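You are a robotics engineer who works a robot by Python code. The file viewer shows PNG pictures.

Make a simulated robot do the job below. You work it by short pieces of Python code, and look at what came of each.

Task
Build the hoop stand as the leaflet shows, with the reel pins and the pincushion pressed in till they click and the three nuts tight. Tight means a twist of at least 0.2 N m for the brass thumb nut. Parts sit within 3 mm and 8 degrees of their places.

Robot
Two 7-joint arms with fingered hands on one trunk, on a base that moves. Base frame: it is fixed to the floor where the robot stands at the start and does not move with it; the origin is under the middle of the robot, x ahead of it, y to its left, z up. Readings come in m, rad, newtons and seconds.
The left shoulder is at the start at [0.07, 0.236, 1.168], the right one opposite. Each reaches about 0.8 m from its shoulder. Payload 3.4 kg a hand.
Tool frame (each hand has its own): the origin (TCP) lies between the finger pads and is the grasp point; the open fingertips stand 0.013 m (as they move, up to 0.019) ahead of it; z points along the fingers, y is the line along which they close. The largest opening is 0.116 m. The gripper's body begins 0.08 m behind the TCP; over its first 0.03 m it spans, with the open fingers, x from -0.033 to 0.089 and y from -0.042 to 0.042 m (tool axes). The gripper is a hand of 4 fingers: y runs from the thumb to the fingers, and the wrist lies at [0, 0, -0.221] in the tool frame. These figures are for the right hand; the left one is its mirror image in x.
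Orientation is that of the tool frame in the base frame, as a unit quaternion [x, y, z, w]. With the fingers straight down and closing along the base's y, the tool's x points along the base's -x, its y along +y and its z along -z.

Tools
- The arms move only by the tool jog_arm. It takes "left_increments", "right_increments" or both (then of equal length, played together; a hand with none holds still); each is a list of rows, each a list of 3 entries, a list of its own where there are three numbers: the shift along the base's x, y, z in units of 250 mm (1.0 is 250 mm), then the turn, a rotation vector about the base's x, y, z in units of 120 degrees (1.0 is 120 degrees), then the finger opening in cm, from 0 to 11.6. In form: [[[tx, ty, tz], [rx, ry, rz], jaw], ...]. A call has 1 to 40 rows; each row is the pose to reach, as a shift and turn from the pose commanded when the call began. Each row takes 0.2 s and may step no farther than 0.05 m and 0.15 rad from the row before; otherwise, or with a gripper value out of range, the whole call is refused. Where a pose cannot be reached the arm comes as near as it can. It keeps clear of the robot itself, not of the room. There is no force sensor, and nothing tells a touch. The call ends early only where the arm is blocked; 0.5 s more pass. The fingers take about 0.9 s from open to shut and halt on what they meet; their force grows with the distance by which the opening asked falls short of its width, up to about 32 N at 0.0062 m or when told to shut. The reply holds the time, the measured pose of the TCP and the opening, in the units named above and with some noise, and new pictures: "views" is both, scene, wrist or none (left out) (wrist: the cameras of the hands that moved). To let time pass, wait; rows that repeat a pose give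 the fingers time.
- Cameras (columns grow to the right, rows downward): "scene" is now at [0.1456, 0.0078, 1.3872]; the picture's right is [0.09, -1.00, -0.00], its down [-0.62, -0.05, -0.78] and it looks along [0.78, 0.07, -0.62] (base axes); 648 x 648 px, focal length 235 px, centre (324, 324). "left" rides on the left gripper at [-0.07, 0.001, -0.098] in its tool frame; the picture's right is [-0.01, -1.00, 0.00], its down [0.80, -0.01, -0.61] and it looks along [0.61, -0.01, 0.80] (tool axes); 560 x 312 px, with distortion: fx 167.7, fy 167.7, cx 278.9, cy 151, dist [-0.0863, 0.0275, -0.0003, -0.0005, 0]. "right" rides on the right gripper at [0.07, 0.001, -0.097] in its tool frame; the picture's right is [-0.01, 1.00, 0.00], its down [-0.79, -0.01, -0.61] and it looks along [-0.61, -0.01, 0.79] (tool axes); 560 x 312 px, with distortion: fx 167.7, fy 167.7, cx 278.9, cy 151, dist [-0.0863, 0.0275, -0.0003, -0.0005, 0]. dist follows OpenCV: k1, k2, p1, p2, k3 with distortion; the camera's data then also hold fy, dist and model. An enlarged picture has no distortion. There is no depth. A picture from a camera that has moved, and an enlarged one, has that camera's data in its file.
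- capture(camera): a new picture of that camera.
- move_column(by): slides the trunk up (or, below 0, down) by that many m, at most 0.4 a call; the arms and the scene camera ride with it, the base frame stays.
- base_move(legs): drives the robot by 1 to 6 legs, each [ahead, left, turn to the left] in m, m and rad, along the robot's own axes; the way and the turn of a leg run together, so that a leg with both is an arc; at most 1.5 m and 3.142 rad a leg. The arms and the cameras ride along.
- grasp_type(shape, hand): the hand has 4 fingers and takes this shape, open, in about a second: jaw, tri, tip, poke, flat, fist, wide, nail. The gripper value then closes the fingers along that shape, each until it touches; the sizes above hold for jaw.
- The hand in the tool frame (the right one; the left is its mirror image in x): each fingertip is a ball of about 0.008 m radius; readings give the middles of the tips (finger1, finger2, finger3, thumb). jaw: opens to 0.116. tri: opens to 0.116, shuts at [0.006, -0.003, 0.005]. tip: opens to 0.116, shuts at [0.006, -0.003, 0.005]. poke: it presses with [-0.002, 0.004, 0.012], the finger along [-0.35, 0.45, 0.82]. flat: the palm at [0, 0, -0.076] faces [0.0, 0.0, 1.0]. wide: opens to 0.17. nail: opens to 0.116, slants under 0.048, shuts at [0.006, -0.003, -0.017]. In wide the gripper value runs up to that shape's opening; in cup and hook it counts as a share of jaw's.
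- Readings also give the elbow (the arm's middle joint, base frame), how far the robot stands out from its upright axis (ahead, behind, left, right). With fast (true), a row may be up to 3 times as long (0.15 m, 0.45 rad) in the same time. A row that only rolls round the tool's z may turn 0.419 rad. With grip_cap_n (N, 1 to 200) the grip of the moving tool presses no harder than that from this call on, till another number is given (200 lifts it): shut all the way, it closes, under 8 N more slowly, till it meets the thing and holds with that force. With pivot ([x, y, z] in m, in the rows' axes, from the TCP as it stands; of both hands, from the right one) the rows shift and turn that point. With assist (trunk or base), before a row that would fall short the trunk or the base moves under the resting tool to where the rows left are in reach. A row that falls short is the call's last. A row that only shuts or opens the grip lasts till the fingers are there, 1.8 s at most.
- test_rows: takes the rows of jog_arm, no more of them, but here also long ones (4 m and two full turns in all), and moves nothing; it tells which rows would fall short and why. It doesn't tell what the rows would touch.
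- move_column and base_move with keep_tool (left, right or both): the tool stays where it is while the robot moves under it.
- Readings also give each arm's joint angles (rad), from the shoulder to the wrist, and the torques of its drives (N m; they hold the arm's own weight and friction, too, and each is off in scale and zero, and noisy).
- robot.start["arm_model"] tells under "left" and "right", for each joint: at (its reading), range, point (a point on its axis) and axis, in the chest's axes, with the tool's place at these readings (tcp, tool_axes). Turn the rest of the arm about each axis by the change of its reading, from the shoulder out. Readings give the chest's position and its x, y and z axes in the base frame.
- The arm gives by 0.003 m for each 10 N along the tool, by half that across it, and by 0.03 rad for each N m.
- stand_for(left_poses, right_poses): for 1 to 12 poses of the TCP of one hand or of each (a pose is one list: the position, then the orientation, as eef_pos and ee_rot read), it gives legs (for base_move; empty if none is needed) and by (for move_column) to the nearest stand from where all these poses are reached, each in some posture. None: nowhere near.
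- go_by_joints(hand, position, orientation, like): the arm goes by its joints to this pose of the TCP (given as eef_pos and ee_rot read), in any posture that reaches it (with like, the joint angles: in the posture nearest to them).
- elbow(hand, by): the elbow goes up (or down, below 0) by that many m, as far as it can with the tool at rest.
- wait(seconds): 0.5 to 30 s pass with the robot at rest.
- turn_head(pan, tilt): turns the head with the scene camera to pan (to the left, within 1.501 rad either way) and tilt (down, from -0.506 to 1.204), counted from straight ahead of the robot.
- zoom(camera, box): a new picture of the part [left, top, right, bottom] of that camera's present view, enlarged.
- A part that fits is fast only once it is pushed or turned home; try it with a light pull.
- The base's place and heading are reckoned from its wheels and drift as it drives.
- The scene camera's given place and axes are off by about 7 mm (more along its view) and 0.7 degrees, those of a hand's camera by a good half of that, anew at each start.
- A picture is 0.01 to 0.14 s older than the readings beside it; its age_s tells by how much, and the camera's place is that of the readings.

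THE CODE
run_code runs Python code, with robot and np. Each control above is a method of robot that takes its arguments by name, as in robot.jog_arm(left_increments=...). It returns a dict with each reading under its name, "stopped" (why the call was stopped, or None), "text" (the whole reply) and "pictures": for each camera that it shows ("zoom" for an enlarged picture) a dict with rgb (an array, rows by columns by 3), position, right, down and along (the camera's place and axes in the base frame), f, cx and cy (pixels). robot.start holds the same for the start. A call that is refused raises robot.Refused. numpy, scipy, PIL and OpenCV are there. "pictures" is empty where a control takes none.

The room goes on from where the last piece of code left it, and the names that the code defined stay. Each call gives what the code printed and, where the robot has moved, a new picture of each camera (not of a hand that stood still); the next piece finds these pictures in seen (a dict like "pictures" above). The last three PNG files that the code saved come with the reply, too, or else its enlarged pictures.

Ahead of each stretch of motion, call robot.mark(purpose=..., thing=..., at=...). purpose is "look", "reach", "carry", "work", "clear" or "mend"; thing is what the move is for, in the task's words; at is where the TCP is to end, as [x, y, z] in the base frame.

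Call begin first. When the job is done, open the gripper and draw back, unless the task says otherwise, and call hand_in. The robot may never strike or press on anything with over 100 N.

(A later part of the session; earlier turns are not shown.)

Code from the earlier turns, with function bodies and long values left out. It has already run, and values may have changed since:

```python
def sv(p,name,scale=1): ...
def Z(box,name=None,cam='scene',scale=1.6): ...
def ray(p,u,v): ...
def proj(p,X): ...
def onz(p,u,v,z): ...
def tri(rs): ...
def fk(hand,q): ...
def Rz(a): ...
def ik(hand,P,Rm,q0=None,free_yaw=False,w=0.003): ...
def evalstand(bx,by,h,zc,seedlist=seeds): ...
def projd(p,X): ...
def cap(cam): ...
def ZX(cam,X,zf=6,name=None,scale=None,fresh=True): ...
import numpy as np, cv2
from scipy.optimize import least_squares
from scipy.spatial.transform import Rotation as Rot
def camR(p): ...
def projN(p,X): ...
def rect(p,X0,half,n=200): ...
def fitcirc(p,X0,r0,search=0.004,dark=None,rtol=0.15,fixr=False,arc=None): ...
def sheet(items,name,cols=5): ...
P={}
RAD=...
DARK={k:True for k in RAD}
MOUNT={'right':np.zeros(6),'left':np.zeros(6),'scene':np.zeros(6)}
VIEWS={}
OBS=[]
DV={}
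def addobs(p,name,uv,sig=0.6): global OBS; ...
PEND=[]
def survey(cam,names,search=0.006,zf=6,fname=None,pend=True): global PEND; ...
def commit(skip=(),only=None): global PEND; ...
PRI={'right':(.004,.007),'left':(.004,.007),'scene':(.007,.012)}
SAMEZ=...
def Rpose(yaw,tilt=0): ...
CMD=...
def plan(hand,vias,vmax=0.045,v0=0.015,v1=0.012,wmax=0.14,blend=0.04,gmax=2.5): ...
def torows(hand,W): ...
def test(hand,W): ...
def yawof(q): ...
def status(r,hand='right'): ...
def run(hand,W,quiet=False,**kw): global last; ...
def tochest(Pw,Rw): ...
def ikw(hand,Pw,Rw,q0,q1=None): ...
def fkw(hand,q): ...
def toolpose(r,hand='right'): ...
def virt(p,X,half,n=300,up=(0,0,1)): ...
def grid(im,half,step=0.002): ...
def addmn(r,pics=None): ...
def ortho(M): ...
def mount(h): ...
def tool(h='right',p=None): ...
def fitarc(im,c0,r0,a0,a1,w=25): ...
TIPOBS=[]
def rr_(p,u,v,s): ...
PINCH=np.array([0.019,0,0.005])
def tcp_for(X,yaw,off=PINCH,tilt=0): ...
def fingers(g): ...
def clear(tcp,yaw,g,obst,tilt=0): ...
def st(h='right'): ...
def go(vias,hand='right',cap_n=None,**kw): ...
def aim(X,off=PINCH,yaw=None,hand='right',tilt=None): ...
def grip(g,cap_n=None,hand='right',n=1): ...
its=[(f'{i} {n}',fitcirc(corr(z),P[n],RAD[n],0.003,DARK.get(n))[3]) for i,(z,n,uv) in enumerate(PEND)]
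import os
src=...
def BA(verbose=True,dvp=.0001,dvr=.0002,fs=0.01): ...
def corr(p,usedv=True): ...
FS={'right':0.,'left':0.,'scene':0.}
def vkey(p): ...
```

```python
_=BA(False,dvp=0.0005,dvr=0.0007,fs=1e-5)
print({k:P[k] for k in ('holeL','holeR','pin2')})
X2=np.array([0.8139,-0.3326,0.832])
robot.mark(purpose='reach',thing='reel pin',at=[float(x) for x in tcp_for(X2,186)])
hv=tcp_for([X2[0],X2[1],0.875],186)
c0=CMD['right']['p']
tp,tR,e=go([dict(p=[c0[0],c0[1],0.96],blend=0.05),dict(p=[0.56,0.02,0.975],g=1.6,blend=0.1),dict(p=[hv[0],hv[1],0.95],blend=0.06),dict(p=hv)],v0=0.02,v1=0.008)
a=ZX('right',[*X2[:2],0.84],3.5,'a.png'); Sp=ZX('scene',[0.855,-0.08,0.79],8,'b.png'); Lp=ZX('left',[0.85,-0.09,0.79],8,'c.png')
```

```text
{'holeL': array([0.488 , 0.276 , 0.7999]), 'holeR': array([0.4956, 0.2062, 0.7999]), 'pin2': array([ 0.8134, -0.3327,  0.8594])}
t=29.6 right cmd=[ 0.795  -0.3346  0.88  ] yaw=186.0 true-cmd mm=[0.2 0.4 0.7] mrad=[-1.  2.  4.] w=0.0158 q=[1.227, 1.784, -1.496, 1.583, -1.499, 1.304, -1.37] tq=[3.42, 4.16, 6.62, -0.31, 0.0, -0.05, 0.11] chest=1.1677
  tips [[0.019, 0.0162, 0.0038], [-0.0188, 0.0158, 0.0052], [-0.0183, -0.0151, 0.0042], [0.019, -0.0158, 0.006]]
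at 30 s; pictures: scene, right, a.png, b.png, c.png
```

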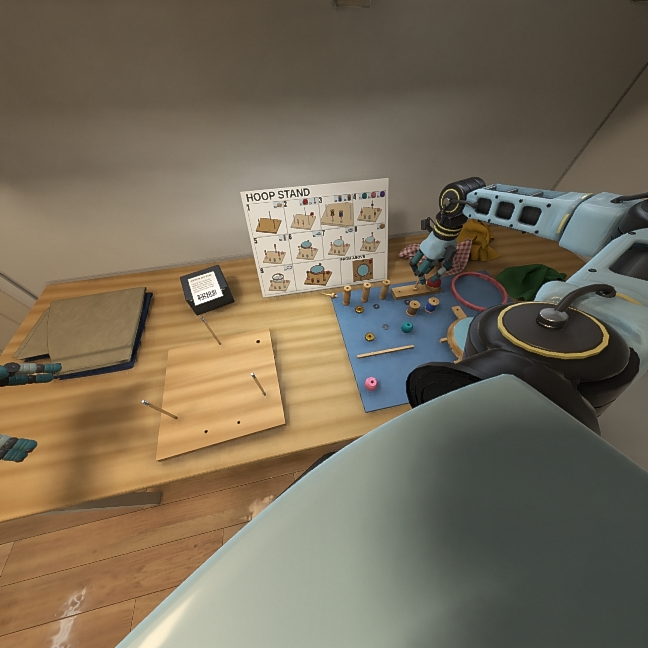

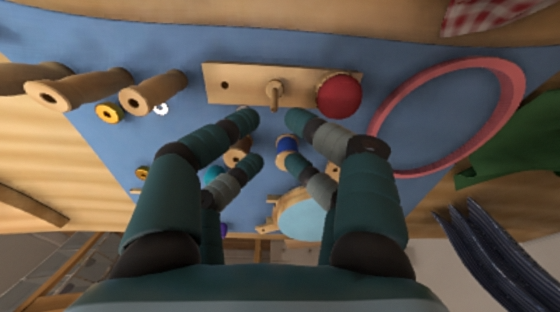

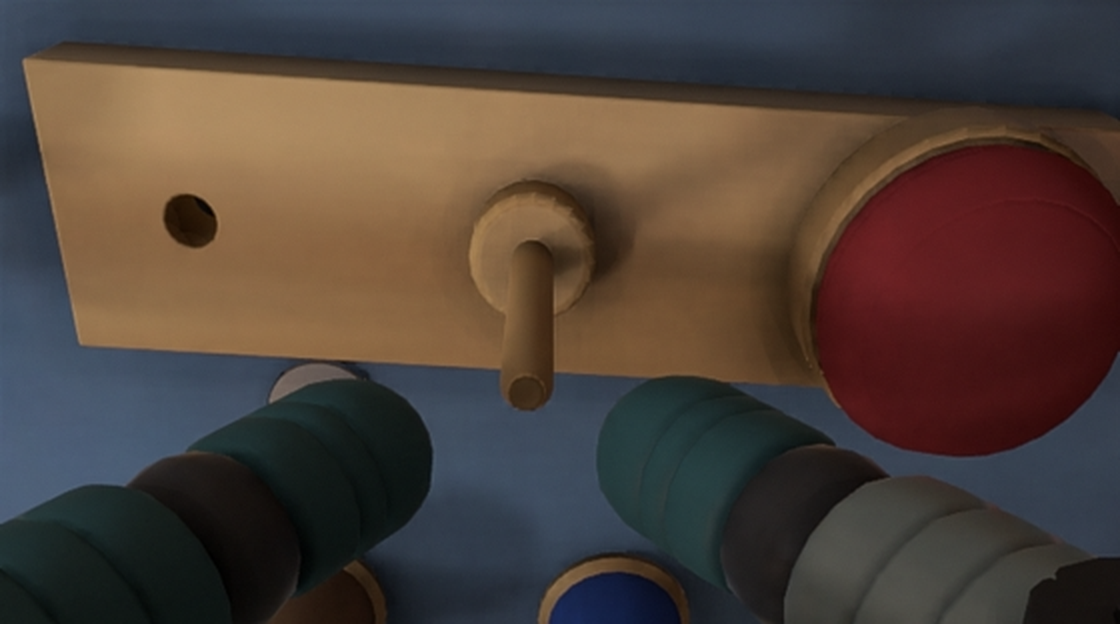

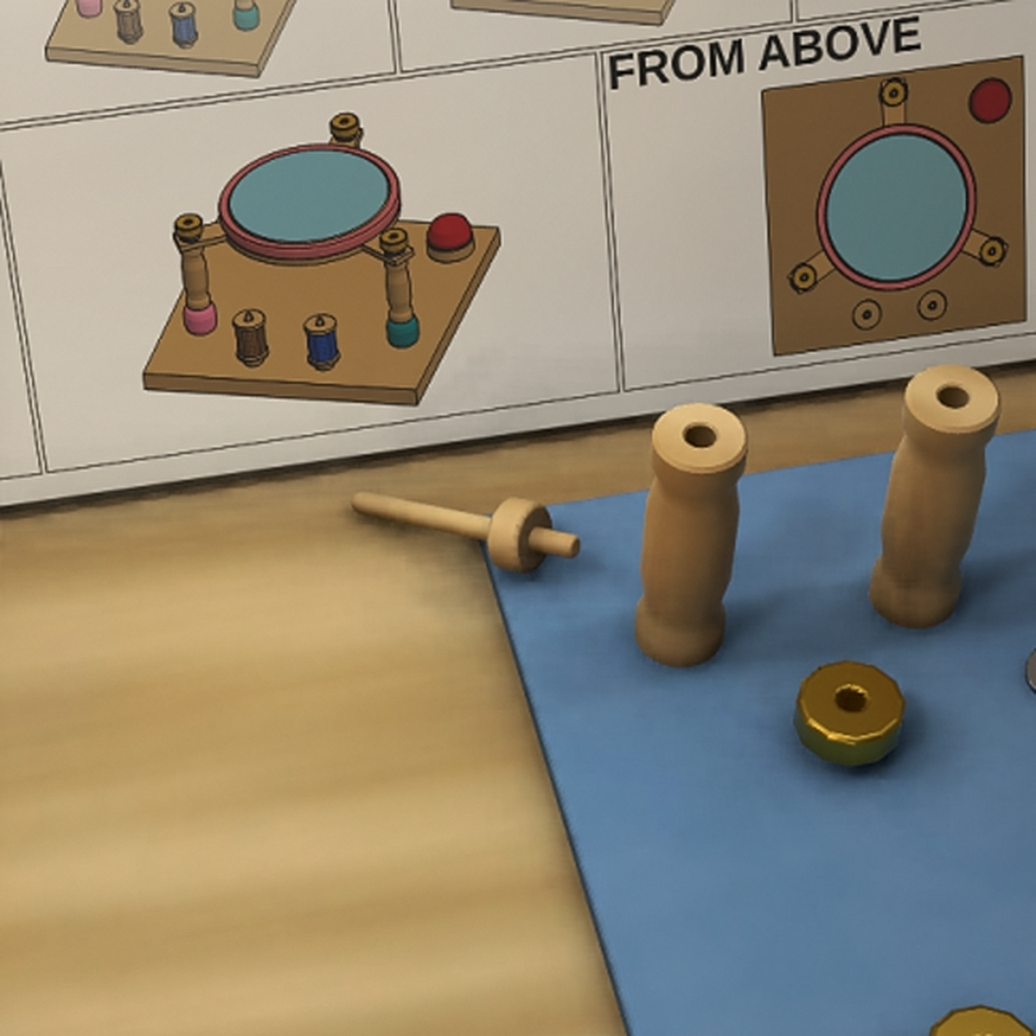

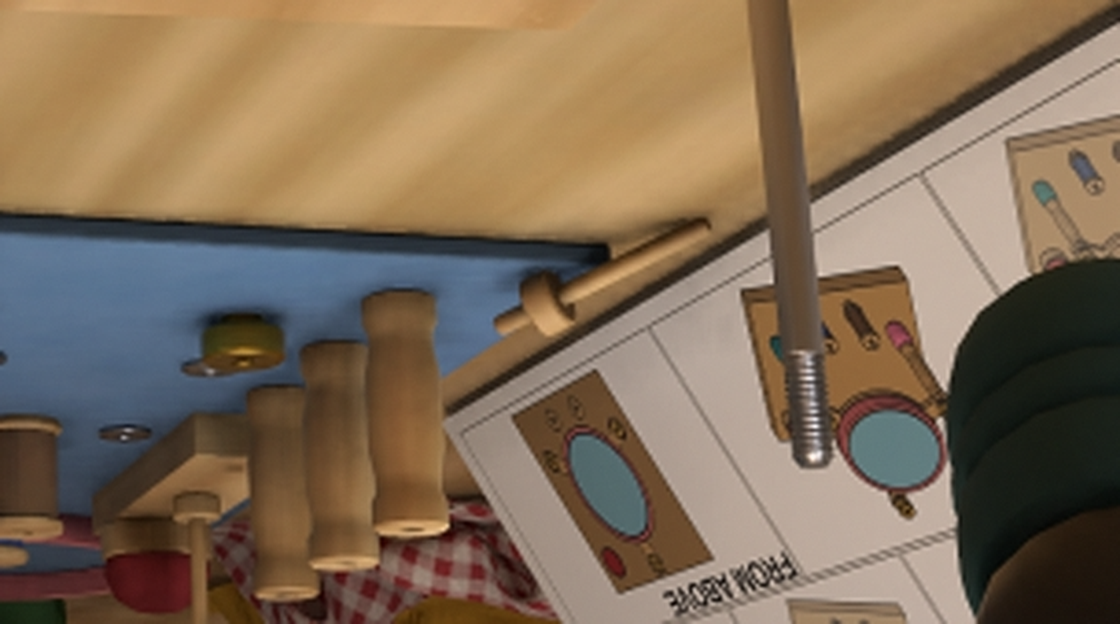

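```python
for n,(u1,v1,u2,v2) in {'ftop':(355,502,708,224),'fpeg':(576,546,497,327),'fcol':(520,535,548,303)}.items():
    X,e_=tri([rr_(Sp,u1,v1,1.6),rr_(Lp,u2,v2,2)]); P[n]=X; print(n,X,np.round(np.array(e_)*1000,1))
print(np.linalg.norm(P['ftop']-P['fpeg']))
def circ(cam,X,r0,search=0.002,zf=5,dark=None,arc=None,its=None,fixr=False,rtol=0.15,name=''):
    zz=corr(ZX(cam,X,zf)); C,rr,q,im=fitcirc(zz,X,r0,search,dark,rtol=rtol,arc=arc,fixr=fixr)
    if its is not None: its.append((f'{name} r{rr*1000:.2f} q{q[0]:.2f} {q[1]:.1f}',im))
    print(name,C,'r',round(rr*1000,2),np.round(q,2)); return C,rr,zz
its=[]
Ct,_,_=circ('right',[.8139,-.3326,.8594],.0019,its=its,name='top'); Cc,_,_=circ('right',[.8139,-.3326,.8135],.0086,its=its,name='collar')
Ch,_,_=circ('right',[.8117,-.2826,.805],.0036,its=its,name='hole1',dark=True,search=.003)
sheet(its,'a.png')
```

```text
ftop [ 0.8665 -0.0373  0.7819] [1.2 1.2]
fpeg [ 0.8248 -0.0861  0.801 ] [1.5 1.5]
fcol [ 0.8352 -0.0742  0.7963] [1.2 1.2]
0.06694335488456898
top [ 0.8135 -0.3334  0.8594] r 1.98 [0.02 0.9 ]
collar [ 0.8139 -0.3332  0.8135] r 8.64 [0.07 0.86]
hole1 [ 0.8119 -0.2834  0.805 ] r 3.82 [0.03 1.  ]
at 30 s; pictures: a.png
```

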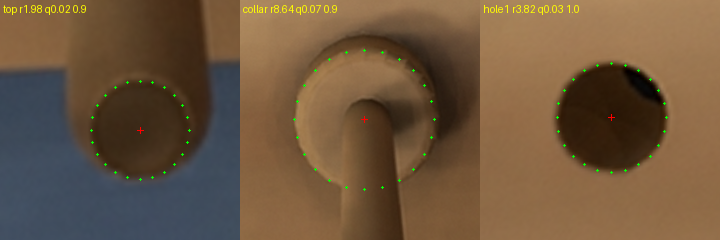

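```python
X2=np.array([.8137,-.3333,.829])
OB={'cush':(.8154,-.3945,.023,.835),'brown':(.7365,-.2956,.016,.829),'blue':(.7389,-.3553,.016,.829)}
print(clear(aim(X2),186,.016,OB))
tp,tR,e=go([dict(p=aim(X2))],vmax=0.02,v1=0.005)
its=[]
Ct,_,_=circ('right',[.8139,-.3333,.8594],.0019,its=its,name='top'); Cc,_,_=circ('right',[.8139,-.3333,.8135],.0086,its=its,name='collar')
print('in tool: top',(tR.T@(Ct-tp)*1000).round(1),'collar',(tR.T@(Cc-tp)*1000).round(1))
sheet(its,'a.png'); b=ZX('right',X2,4,'b.png')
```

```text
{'cush': 6.9, 'brown': 18.8, 'blue': 13.5}
t=30.9 right cmd=[ 0.7946 -0.3358  0.8333] yaw=186.0 true-cmd mm=[ 0.1  1.4 -0.4] mrad=[3. 1. 4.] w=0.0158 q=[1.161, 1.731, -1.574, 1.532, -1.484, 1.162, -1.379] tq=[3.62, 4.24, 5.76, -0.63, -0.03, -0.09, 0.05] chest=1.1677
  tips [[0.019, 0.0162, 0.0038], [-0.0188, 0.0158, 0.0052], [-0.0183, -0.0151, 0.0042], [0.019, -0.0158, 0.006]]
top [ 0.8139 -0.3324  0.8594] r 1.96 [0.02 0.89]
collar [ 0.8142 -0.3328  0.8135] r 8.29 [0.16 0.83]
in tool: top [ 19.3   0.  -26.5] collar [19.5  0.6 19.4]
at 31 s; pictures: scene, right, a.png, b.png
```

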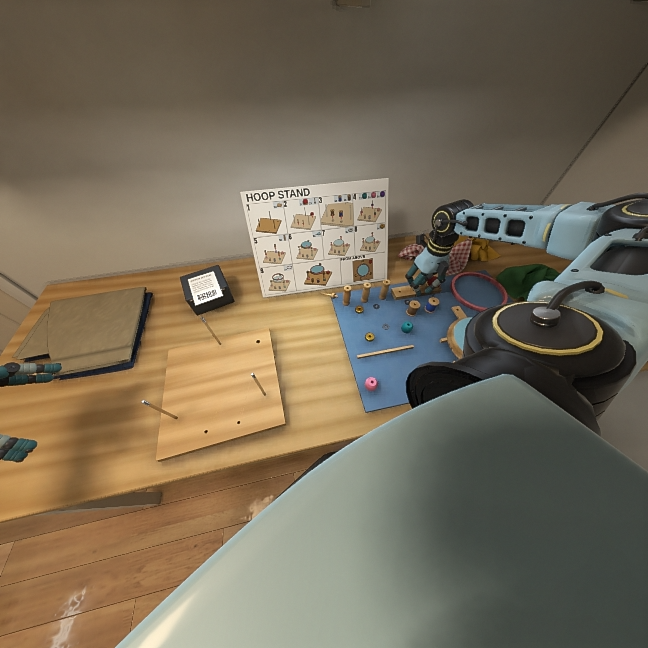

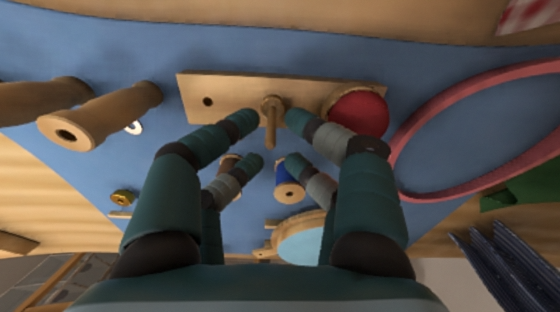

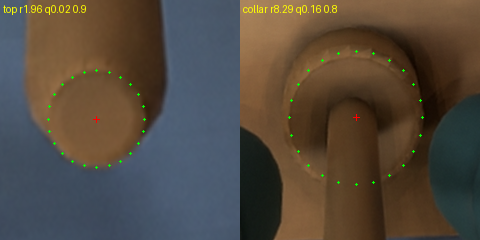

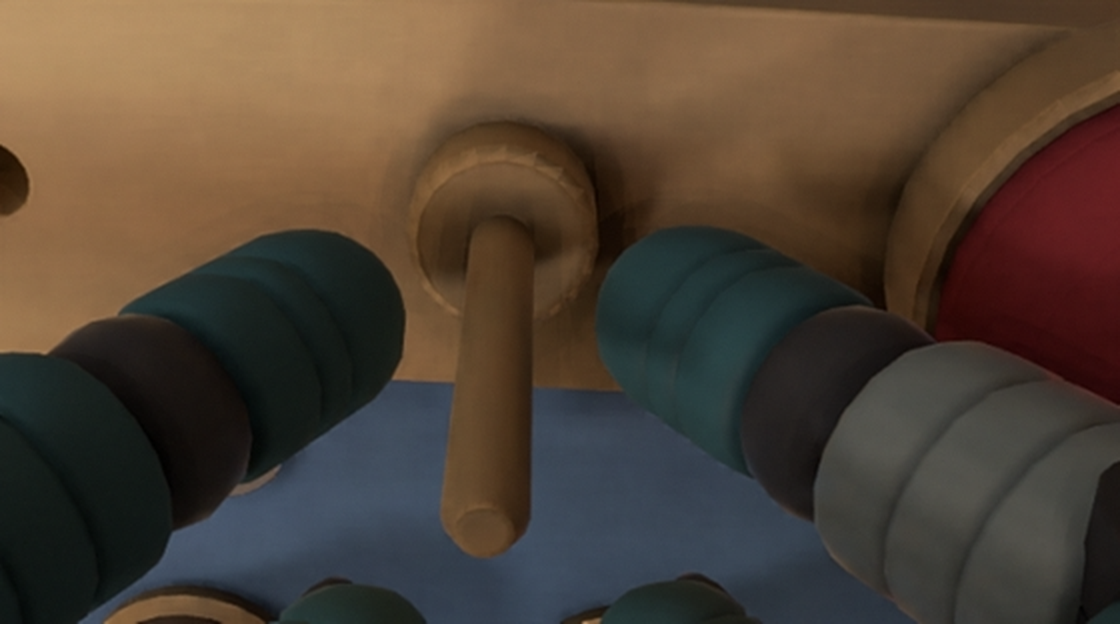

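```python
def pin_in_tool(its=None,ztop=-0.0265,zcol=0.0194):
    tp,tR=tool()
    Xt=tp+tR@np.array([.0193,0,ztop]); Xc=tp+tR@np.array([.0193,0,zcol])
    Ct,rt,_=circ('right',Xt,.002,search=.003,its=its,name='top',rtol=.08); Cc,rc,_=circ('right',Xc,.0086,search=.003,its=its,name='collar',arc=None)
    t_,c_=tR.T@(Ct-tp),tR.T@(Cc-tp); print('in tool: top',(t_*1000).round(1),'collar',(c_*1000).round(1)); return t_,c_
tp,tR,e=grip(0,cap_n=4)
its=[]; pin_in_tool(its); b=ZX('right',X2,4,'b.png'); sheet(its,'a.png')
```

```text
t=32.3 right cmd=[ 0.7946 -0.3358  0.8333] yaw=186.0 true-cmd mm=[-0.1  1.5 -0.4] mrad=[2. 1. 4.] w=0.0001 q=[1.161, 1.731, -1.574, 1.532, -1.484, 1.162, -1.379] tq=[4.17, 4.27, 5.95, -0.99, 0.02, -0.05, 0.03] chest=1.1677
  tips [[0.0185, 0.0106, 0.0054], [-0.0193, 0.0068, 0.0041], [-0.0192, -0.0059, 0.0032], [0.0187, -0.0075, 0.0051]]
top [ 0.8138 -0.3351  0.8594] r 1.96 [0.02 0.81]
collar [ 0.8166 -0.3344  0.8135] r 9.72 [0.16 0.68]
in tool: top [ 19.1   2.8 -26.5] collar [22.   2.6 19.4]
at 32 s; pictures: scene, right, b.png, a.png
```

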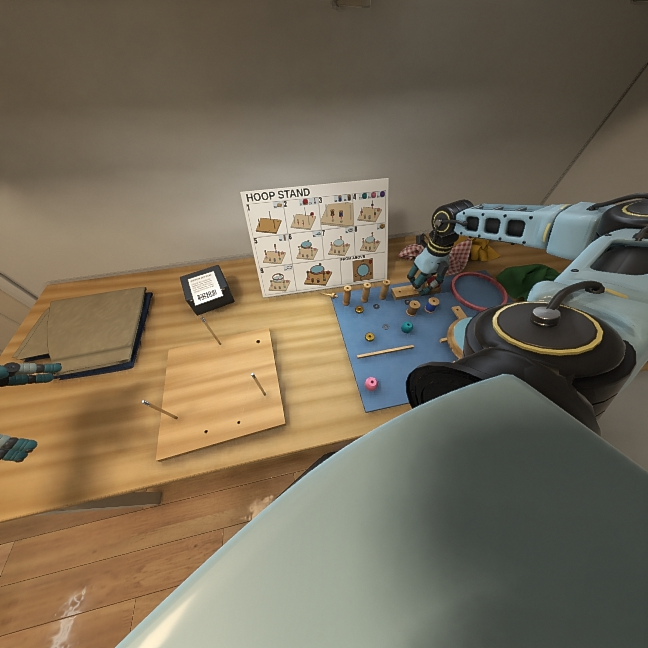

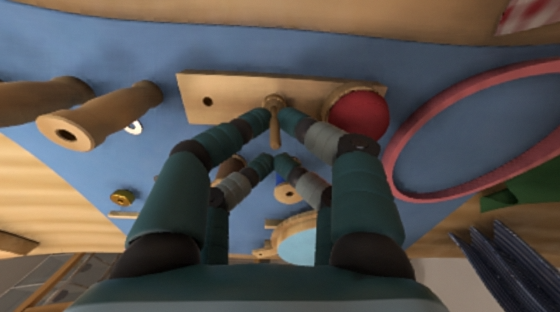

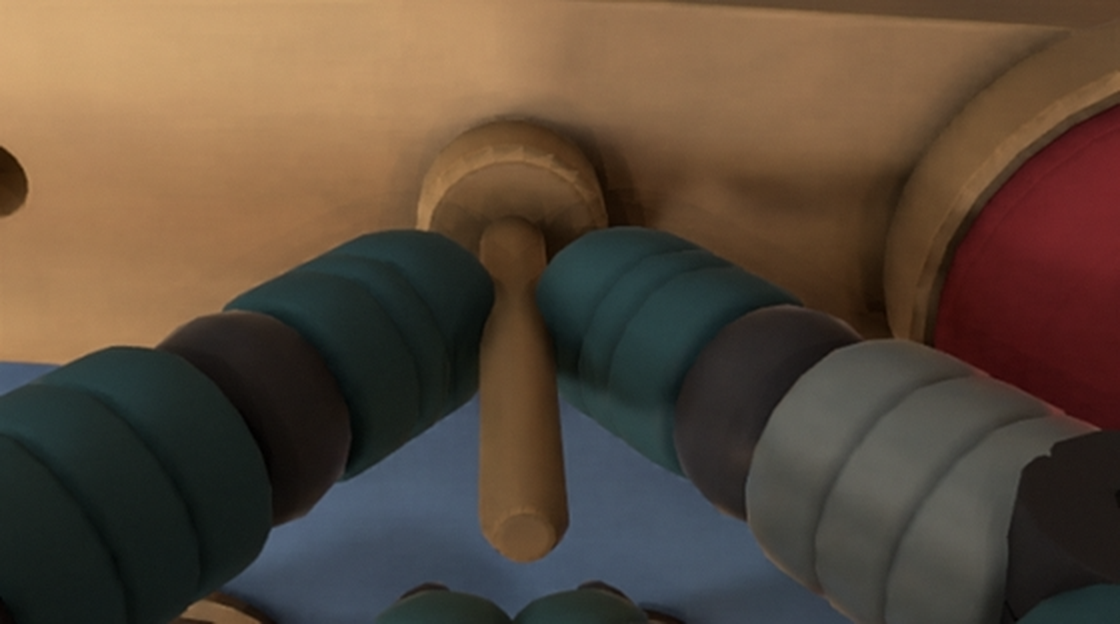

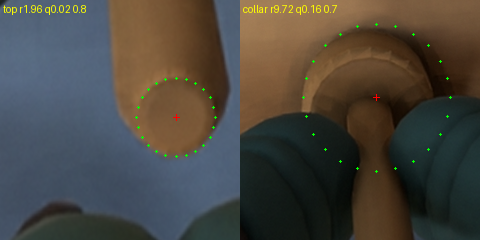

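```python
robot.mark(purpose='carry',thing='reel pin',at=[float(x) for x in tcp_for([*P['holeR'][:2],0.824],186)])
b0=b
tp,tR,e=go([dict(d=[0,0,0.04])],v0=0.008,v1=0.02)
its=[]; pin_in_tool(its); b=ZX('right',tp+tR@np.array([.019,0,.004]),4,'b.png'); sheet(its,'a.png')
```

```text
t=33.5 right cmd=[ 0.7946 -0.3358  0.8733] yaw=186.0 true-cmd mm=[ 0.4  0.  -0.3] mrad=[ 1. -1.  4.] w=0.0001 q=[1.265, 1.78, -1.546, 1.576, -1.506, 1.293, -1.374] tq=[3.98, 3.47, 6.21, -0.81, 0.02, 0.02, 0.0] chest=1.1676
  tips [[0.0185, 0.0106, 0.0054], [-0.0193, 0.0068, 0.0041], [-0.0192, -0.0059, 0.0032], [0.0187, -0.0075, 0.0051]]
top [ 0.8144 -0.3359  0.8995] r 1.97 [0.03 0.83]
collar [ 0.814  -0.3359  0.8536] r 8.77 [0.17 0.75]
in tool: top [ 19.3   2.2 -26.5] collar [18.8  2.3 19.4]
at 33 s; pictures: scene, right, b.png, a.png
```

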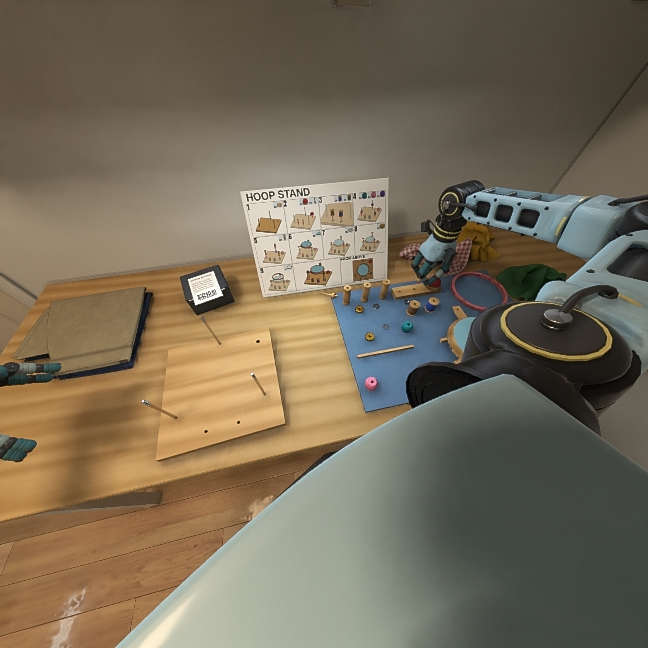

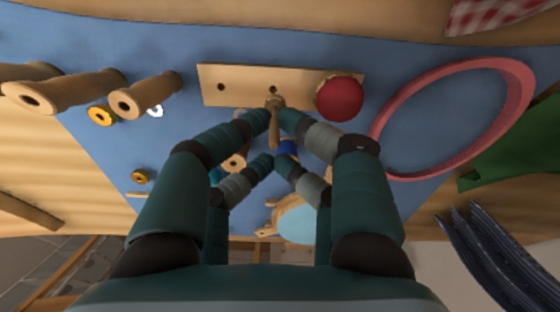

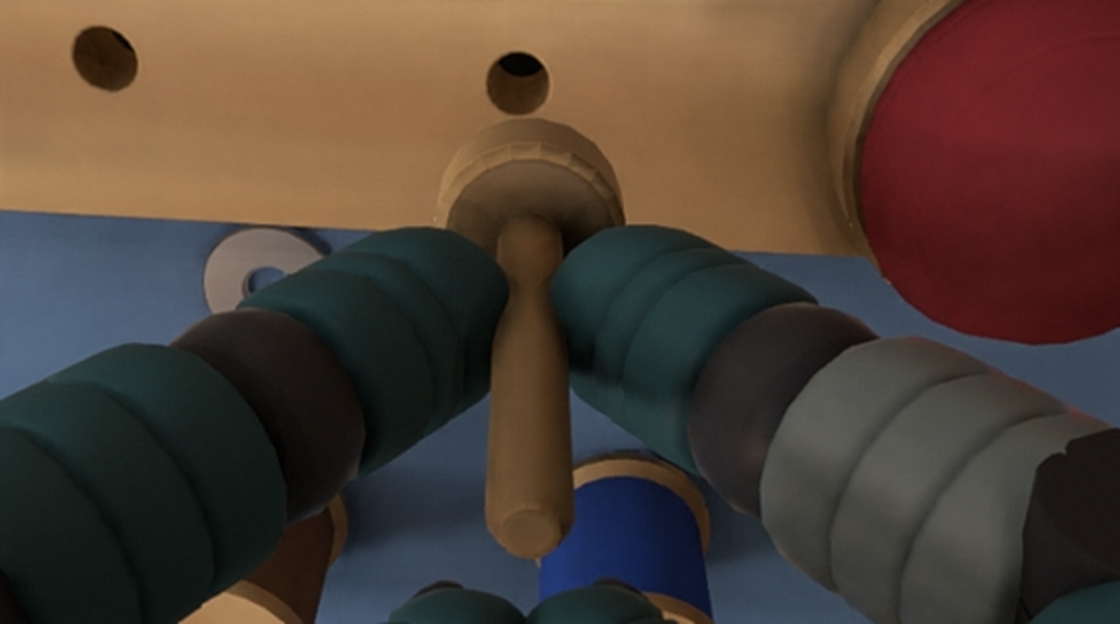

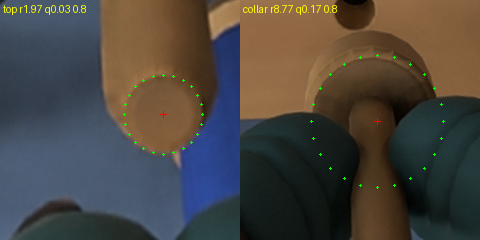

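```python
OFFP=np.array([0.0191,0.0022,0.042])   # peg tip in the tool frame
tgt=tcp_for([*P['holeR'][:2],0.810],186,OFFP)
tp,tR,e=go([dict(p=[0.77,-0.31,0.945],blend=0.05),dict(p=[0.60,-0.02,0.975],blend=0.1),dict(p=[tgt[0],tgt[1]-0.005,0.975],blend=0.06),dict(p=tgt)],v0=0.02,v1=0.008,vmax=0.049)
its=[]; pin_in_tool(its); sheet(its,'a.png'); b=ZX('right',tp+tR@np.array([.019,0,.02]),4,'b.png'); c=ZX('left',tp+tR@np.array([.019,0,.035]),8,'c.png')
```

```text
t=38.2 right cmd=[0.4763 0.2064 0.852 ] yaw=186.0 true-cmd mm=[-0.9  2.2  0.5] mrad=[-0. -1.  4.] w=0.0001 q=[1.335, 0.239, -1.663, 1.95, -1.841, 1.52, 0.567] tq=[9.44, -0.91, 5.91, 1.62, -0.11, -0.08, 0.06] chest=1.1642
  tips [[0.0193, 0.0096, 0.0042], [-0.0193, 0.0068, 0.0041], [-0.0192, -0.0059, 0.0032], [0.0187, -0.0075, 0.0051]]
top [0.4959 0.2097 0.879 ] r 1.96 [0.02 0.86]
collar [0.4946 0.2093 0.8331] r 9.18 [0.17 0.62]
in tool: top [ 20.4   1.1 -26.5] collar [19.1  1.4 19.4]
at 38 s; pictures: scene, right, a.png, b.png, c.png
```

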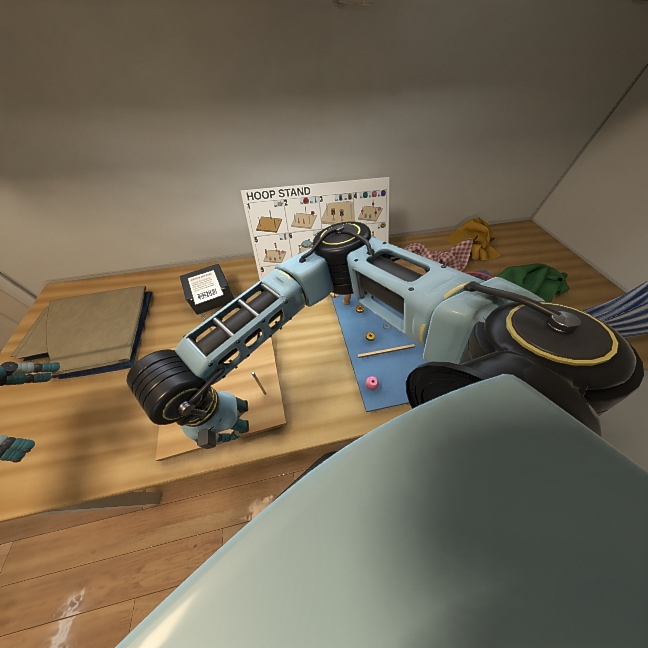

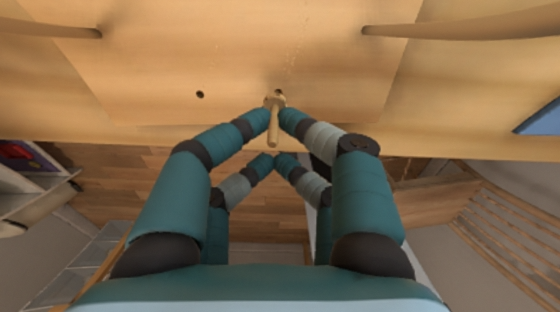

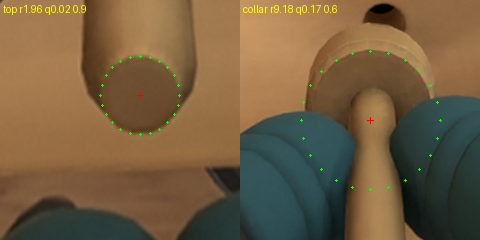

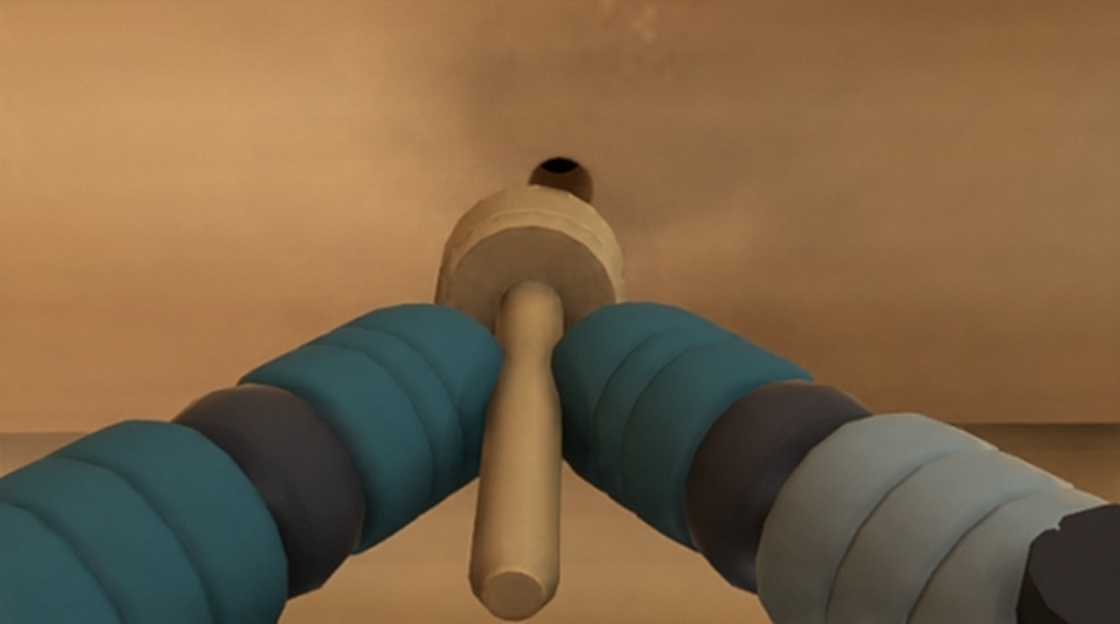

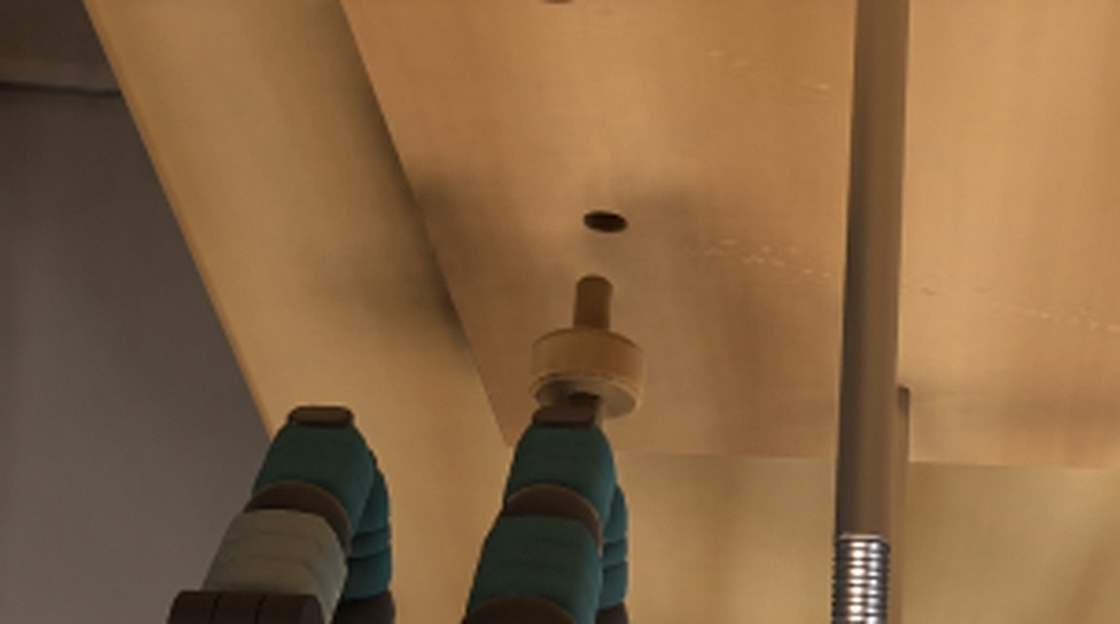

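```python
def shifted(p,X,uv):
    """copy of a corrected picture whose place is moved so that X falls on pixel uv"""
    o,d=ray(p,*uv); foot=o+d*((np.array(X)-o)@d); q=dict(p); q['position']=p['position']+(np.array(X)-foot); return q
def rayplane(o,d,p,uv1,uv2):
    o2,d1=ray(p,*uv1); _,d2=ray(p,*uv2); n=np.cross(d1,d2); return o+d*((o2-o)@n)/(d@n)
its=[]
H,_,_=circ('right',P['holeR'],.0036,its=its,name='hole',dark=True,arc=(np.radians(-190),np.radians(10)),fixr=True)
HL,_,_=circ('right',P['holeL'],.0036,its=its,name='holeL',dark=True)
cc=corr(c); Hl,rr,q,im=fitcirc(cc,P['holeR'],.0036,.003,True); its.append(('l',im)); print(Hl)
cs=shifted(cc,H,projN(cc,Hl)); bc=corr(b)
def axis3(uvL):
    return rayplane(*ray(cs,uvL[0]/2,uvL[1]/2),bc,(515/2,595/2),(531/2,300/2))
tip=axis3((595.5,282)); col=axis3((587,390))
print('tip',tip,'collar top',col,'hole',H,'d',(H-tip)*1000,'tool',tR.T@(tip-tp)*1000,tR.T@(col-tp)*1000)
sheet(its,'a.png')
```

```text
hole [0.4967 0.2063 0.7999] r 3.6 [0.02 0.93]
holeL [0.4893 0.276  0.7999] r 3.6 [0.02 1.  ]
[0.4945 0.2071 0.7999]
tip [0.4959 0.209  0.812 ] collar top [0.4958 0.2091 0.831 ] hole [0.4967 0.2063 0.7999] d [  0.811   -2.6145 -12.0902] tool [20.289   1.8627 40.5607] [20.1901  1.6895 21.5127]
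at 38 s; pictures: a.png
```

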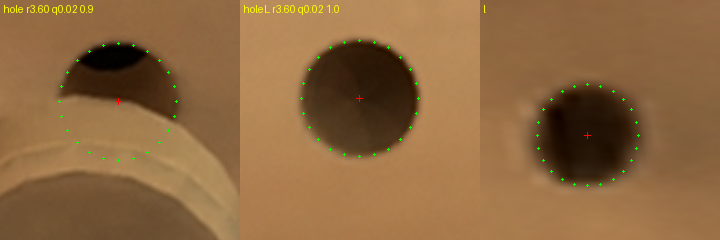

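```python
robot.mark(purpose='work',thing='reel pin',at=[0.477,0.204,0.826])
tp,tR,e=go([dict(d=[0.0007,-0.0026,-0.010])],v0=0.005,v1=0.005)
b=ZX('right',tp+tR@np.array([.019,0,.012]),4,'b.png'); c=ZX('left',H+[0,0,0.01],12,'c.png')
print('pred tip',tp+tR@np.array([.0204,.0018,.0406]),'hole',H)
```

```text
t=39.2 right cmd=[0.477  0.2038 0.842 ] yaw=186.0 true-cmd mm=[0.9 1.3 0. ] mrad=[-2.  1.  4.] w=0.0001 q=[1.321, 0.253, -1.684, 1.953, -1.866, 1.501, 0.562] tq=[9.3, -1.53, 5.96, 1.23, -0.07, -0.04, 0.05] chest=1.1642
  tips [[0.0193, 0.0096, 0.0042], [-0.0193, 0.0068, 0.0041], [-0.0192, -0.0059, 0.0032], [0.0187, -0.0075, 0.0051]]
pred tip [0.4984 0.2055 0.8014] hole [0.4967 0.2063 0.7999]
at 39 s; pictures: scene, right, b.png, c.png
```

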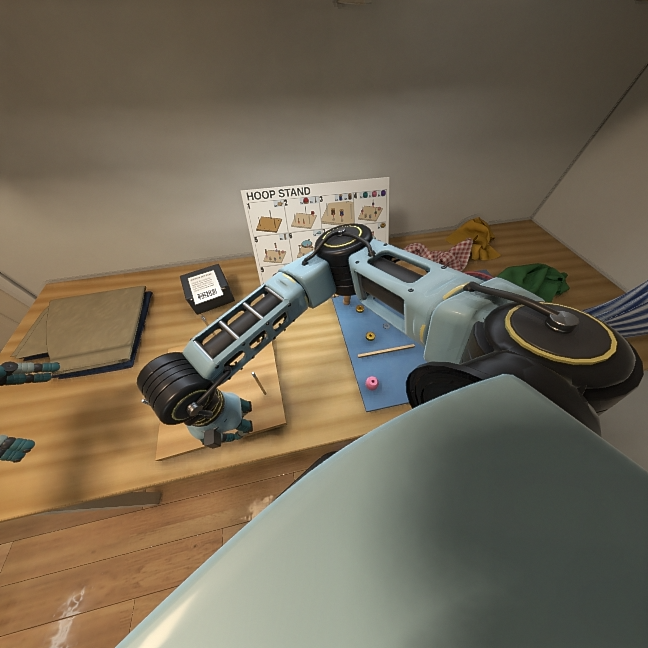

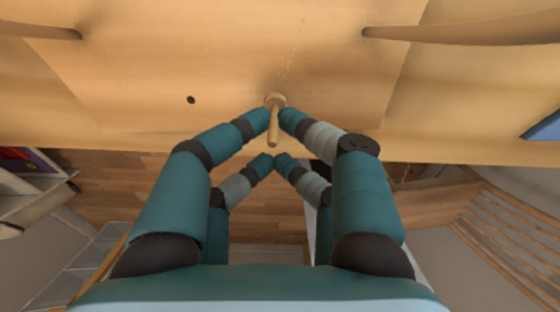

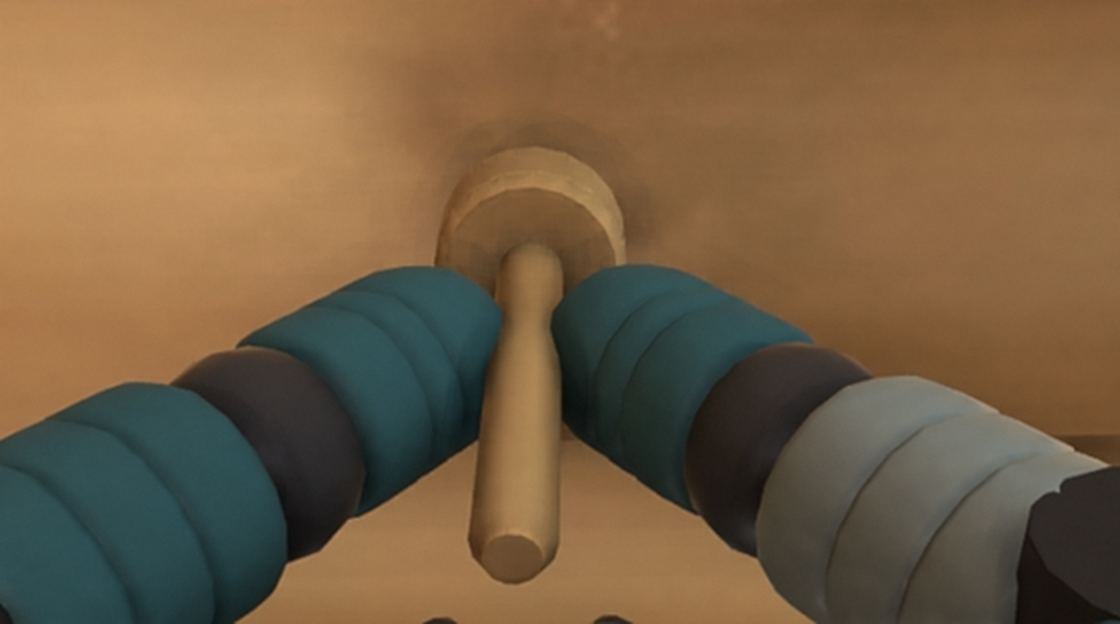

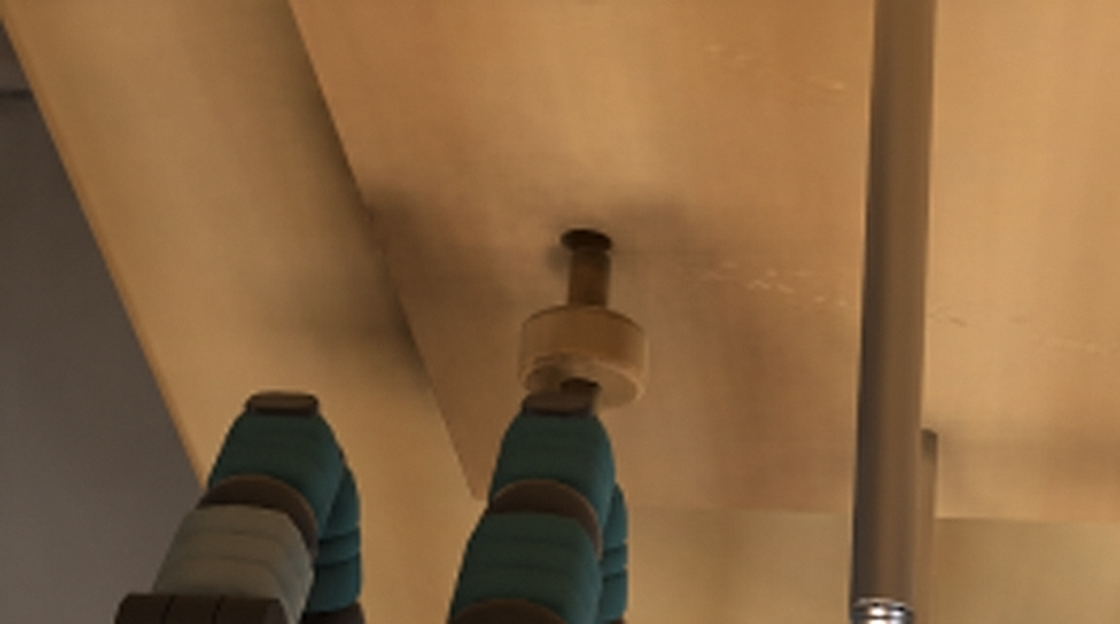

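```python
its=[]
HL2,_,_=circ('right',P['holeL'],.0036,its=its,name='holeL',dark=True)
H2=HL2+(H-HL); t_,c_=pin_in_tool(its)
print('hole now',H2,'pred tip',tp+tR@np.array([.0204,.0018,.0406]))
sheet(its,'a.png')
```

```text
holeL [0.4902 0.2767 0.7999] r 3.6 [0.02 1.  ]
top [0.4984 0.2063 0.8685] r 1.96 [0.02 0.82]
collar [0.4973 0.2101 0.8226] r 7.38 [0.26 0.6 ]
in tool: top [ 20.5   1.1 -26.5] collar [19.8 -2.8 19.4]
hole now [0.4975 0.2071 0.7999] pred tip [0.4984 0.2055 0.8014]
at 39 s; pictures: a.png
```

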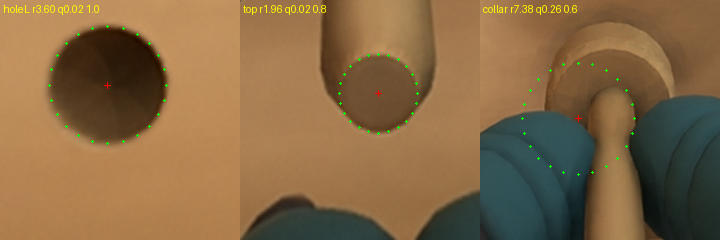

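```python
c0=CMD['right']['p']; c1_=c0+[-0.0006,0.0011,0]
W=[np.r_[c1_+[0,0,dz],186,0,0] for dz in (0,-0.001,-0.004,-0.007,-0.010)]
run('right',W,quiet=True); tp,tR,e=st()
b=ZX('right',tp+tR@np.array([.019,0,.012]),4,'b.png'); c=ZX('left',H+[0,0,0.01],12,'c.png')
```

```text
t=40.8 right cmd=[0.4764 0.2049 0.832 ] yaw=186.0 true-cmd mm=[-0.2  0.9  0.7] mrad=[-2. -1.  5.] w=0.0001 q=[1.306, 0.246, -1.702, 1.937, -1.885, 1.485, 0.56] tq=[9.66, -0.27, 6.29, 1.37, -0.11, 0.02, 0.03] chest=1.1642
  tips [[0.0189, 0.0057, 0.0027], [-0.0192, 0.007, 0.0046], [-0.0192, -0.0059, 0.0032], [0.0186, -0.004, 0.0034]]
at 41 s; pictures: scene, right, b.png, c.png
```

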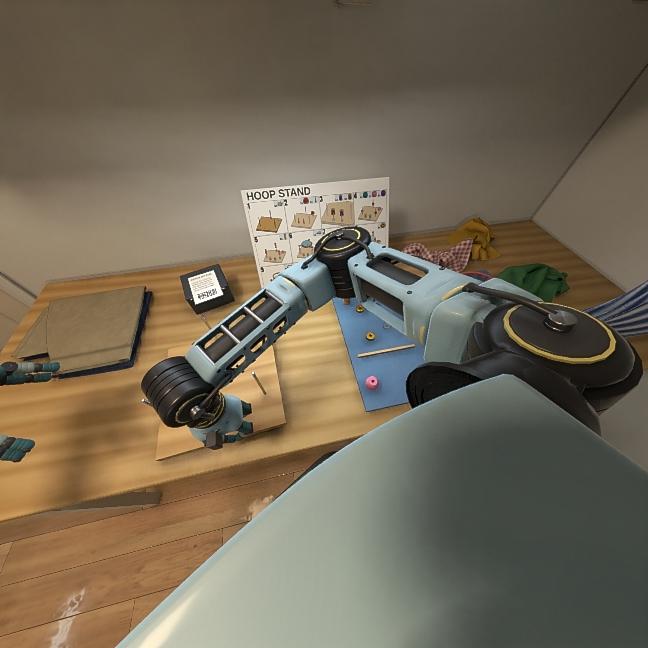

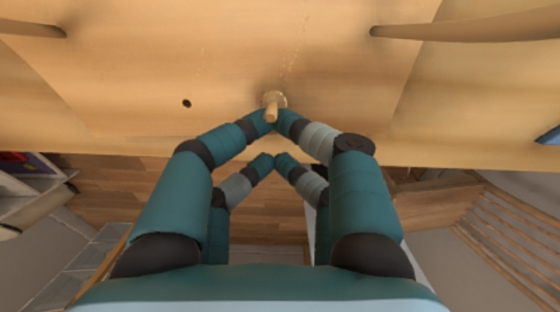

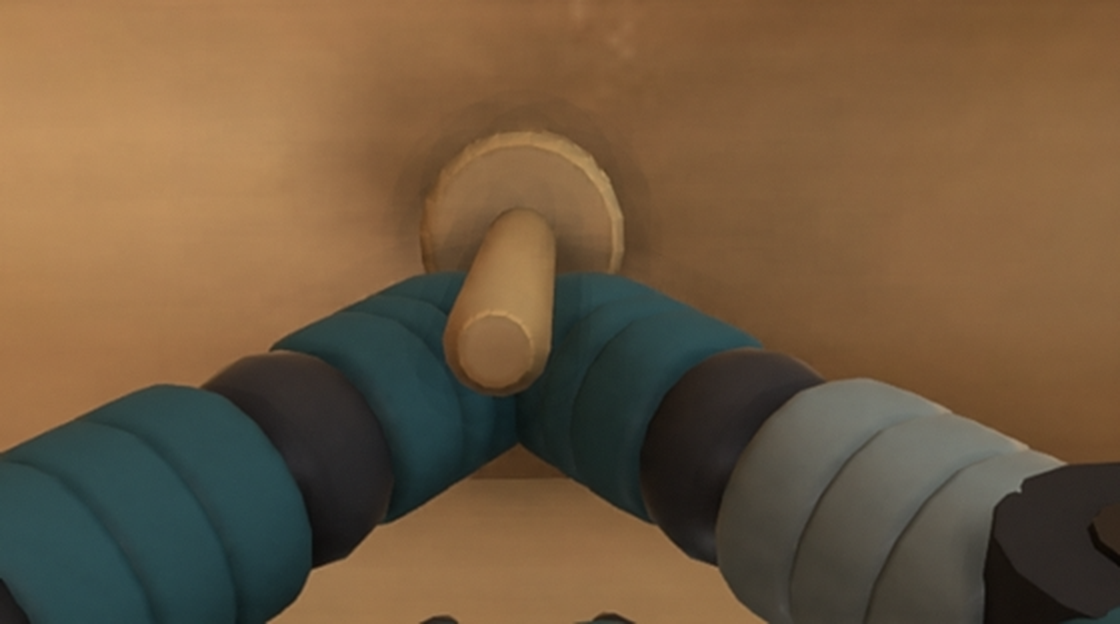

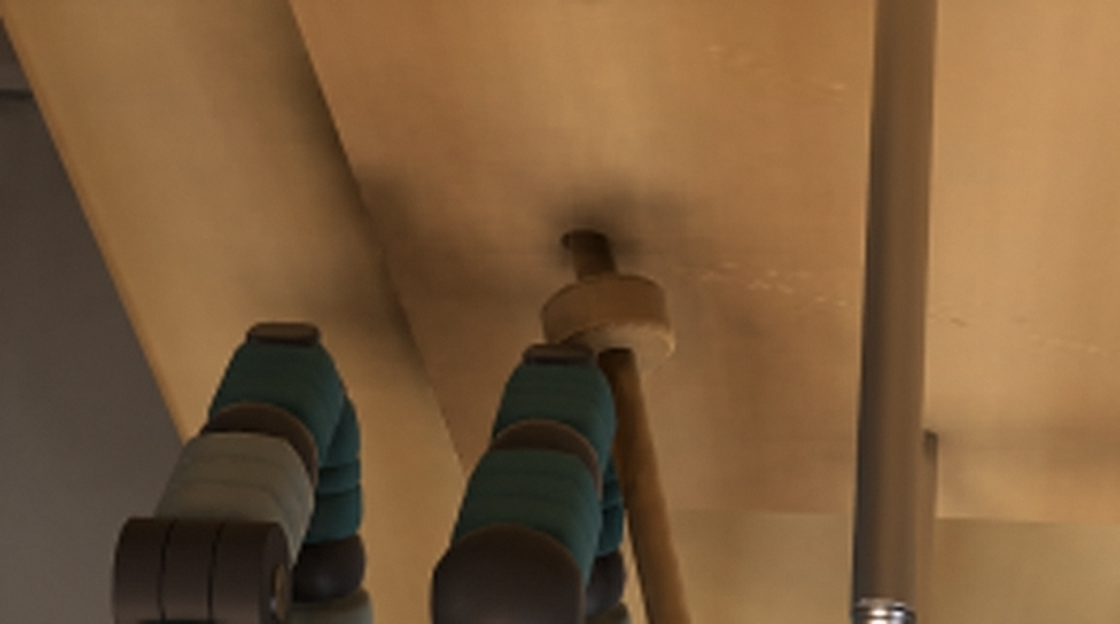

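```python
def localH(name='holeL',ref=None):
    C,_,_=circ('right',P[name],RAD[name],search=.003,dark=True,name=name); return C
dHL=H-HL   # holeR from holeL
HL3=localH(); H3=HL3+dHL
cc=corr(c); bc=corr(b); cs=shifted(cc,H3,(587/2,240/2))
def pl(uvL,uv1,uv2): return rayplane(*ray(cs,uvL[0]/2,uvL[1]/2),bc,np.array(uv1)/2,np.array(uv2)/2)
A=pl((615,352),(495,348),(523,232)); B=pl((667,620),(495,348),(523,232)); ax=(B-A)/np.linalg.norm(B-A)
print('hole',H3,'A',A,'B',B,'axis',ax,np.degrees(np.arccos(ax[2])))
o,d=ray(bc,495/2,348/2); Xt,err=tri([(o,d),(A,ax)]); print('top',Xt,'tip',Xt-0.0675*ax,'pinch now',tp+tR@PINCH)
```

```text
holeL [0.4892 0.2767 0.7999] r 3.61 [0.02 1.  ]
hole [0.4966 0.207  0.7999] A [0.5015 0.2076 0.8172] B [0.5109 0.2091 0.8574] axis [0.228  0.038  0.9729] 13.365083260605616
top [0.5114 0.2092 0.8593] tip [0.496  0.2066 0.7936] pinch now [0.4951 0.2079 0.8277]
at 41 s; pictures: 306_zoom.png
```

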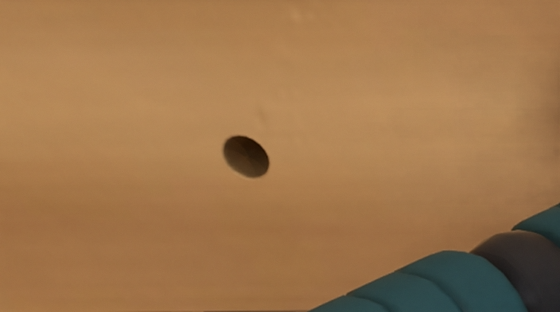

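```python
robot.mark(purpose='mend',thing='reel pin',at=[0.484,0.205,0.833])
c0=CMD['right']['p']
W=[np.r_[c0+d,186,0,1.3] for d in ([0,0,0.001],[0,0,0.001],[0.003,0,0.001],[0.007,0,0.001])]
run('right',W,quiet=True); tp,tR,e=st()
b=ZX('right',tp+tR@np.array([.019,0,.012]),4,'b.png'); c=ZX('left',H+[0,0,0.02],9,'c.png')
```

```text
t=42.1 right cmd=[0.4834 0.2049 0.833 ] yaw=186.0 true-cmd mm=[ 0.4  1.9 -0.3] mrad=[-1. -1.  4.] w=0.0126 q=[1.309, 0.258, -1.698, 1.929, -1.88, 1.482, 0.538] tq=[10.28, -0.7, 6.19, 1.48, -0.01, -0.02, -0.01] chest=1.1642
  tips [[0.0186, 0.0139, 0.0054], [-0.0196, 0.0138, 0.0044], [-0.019, -0.0139, 0.0043], [0.0188, -0.0136, 0.0049]]
at 42 s; pictures: scene, right, b.png, c.png
```

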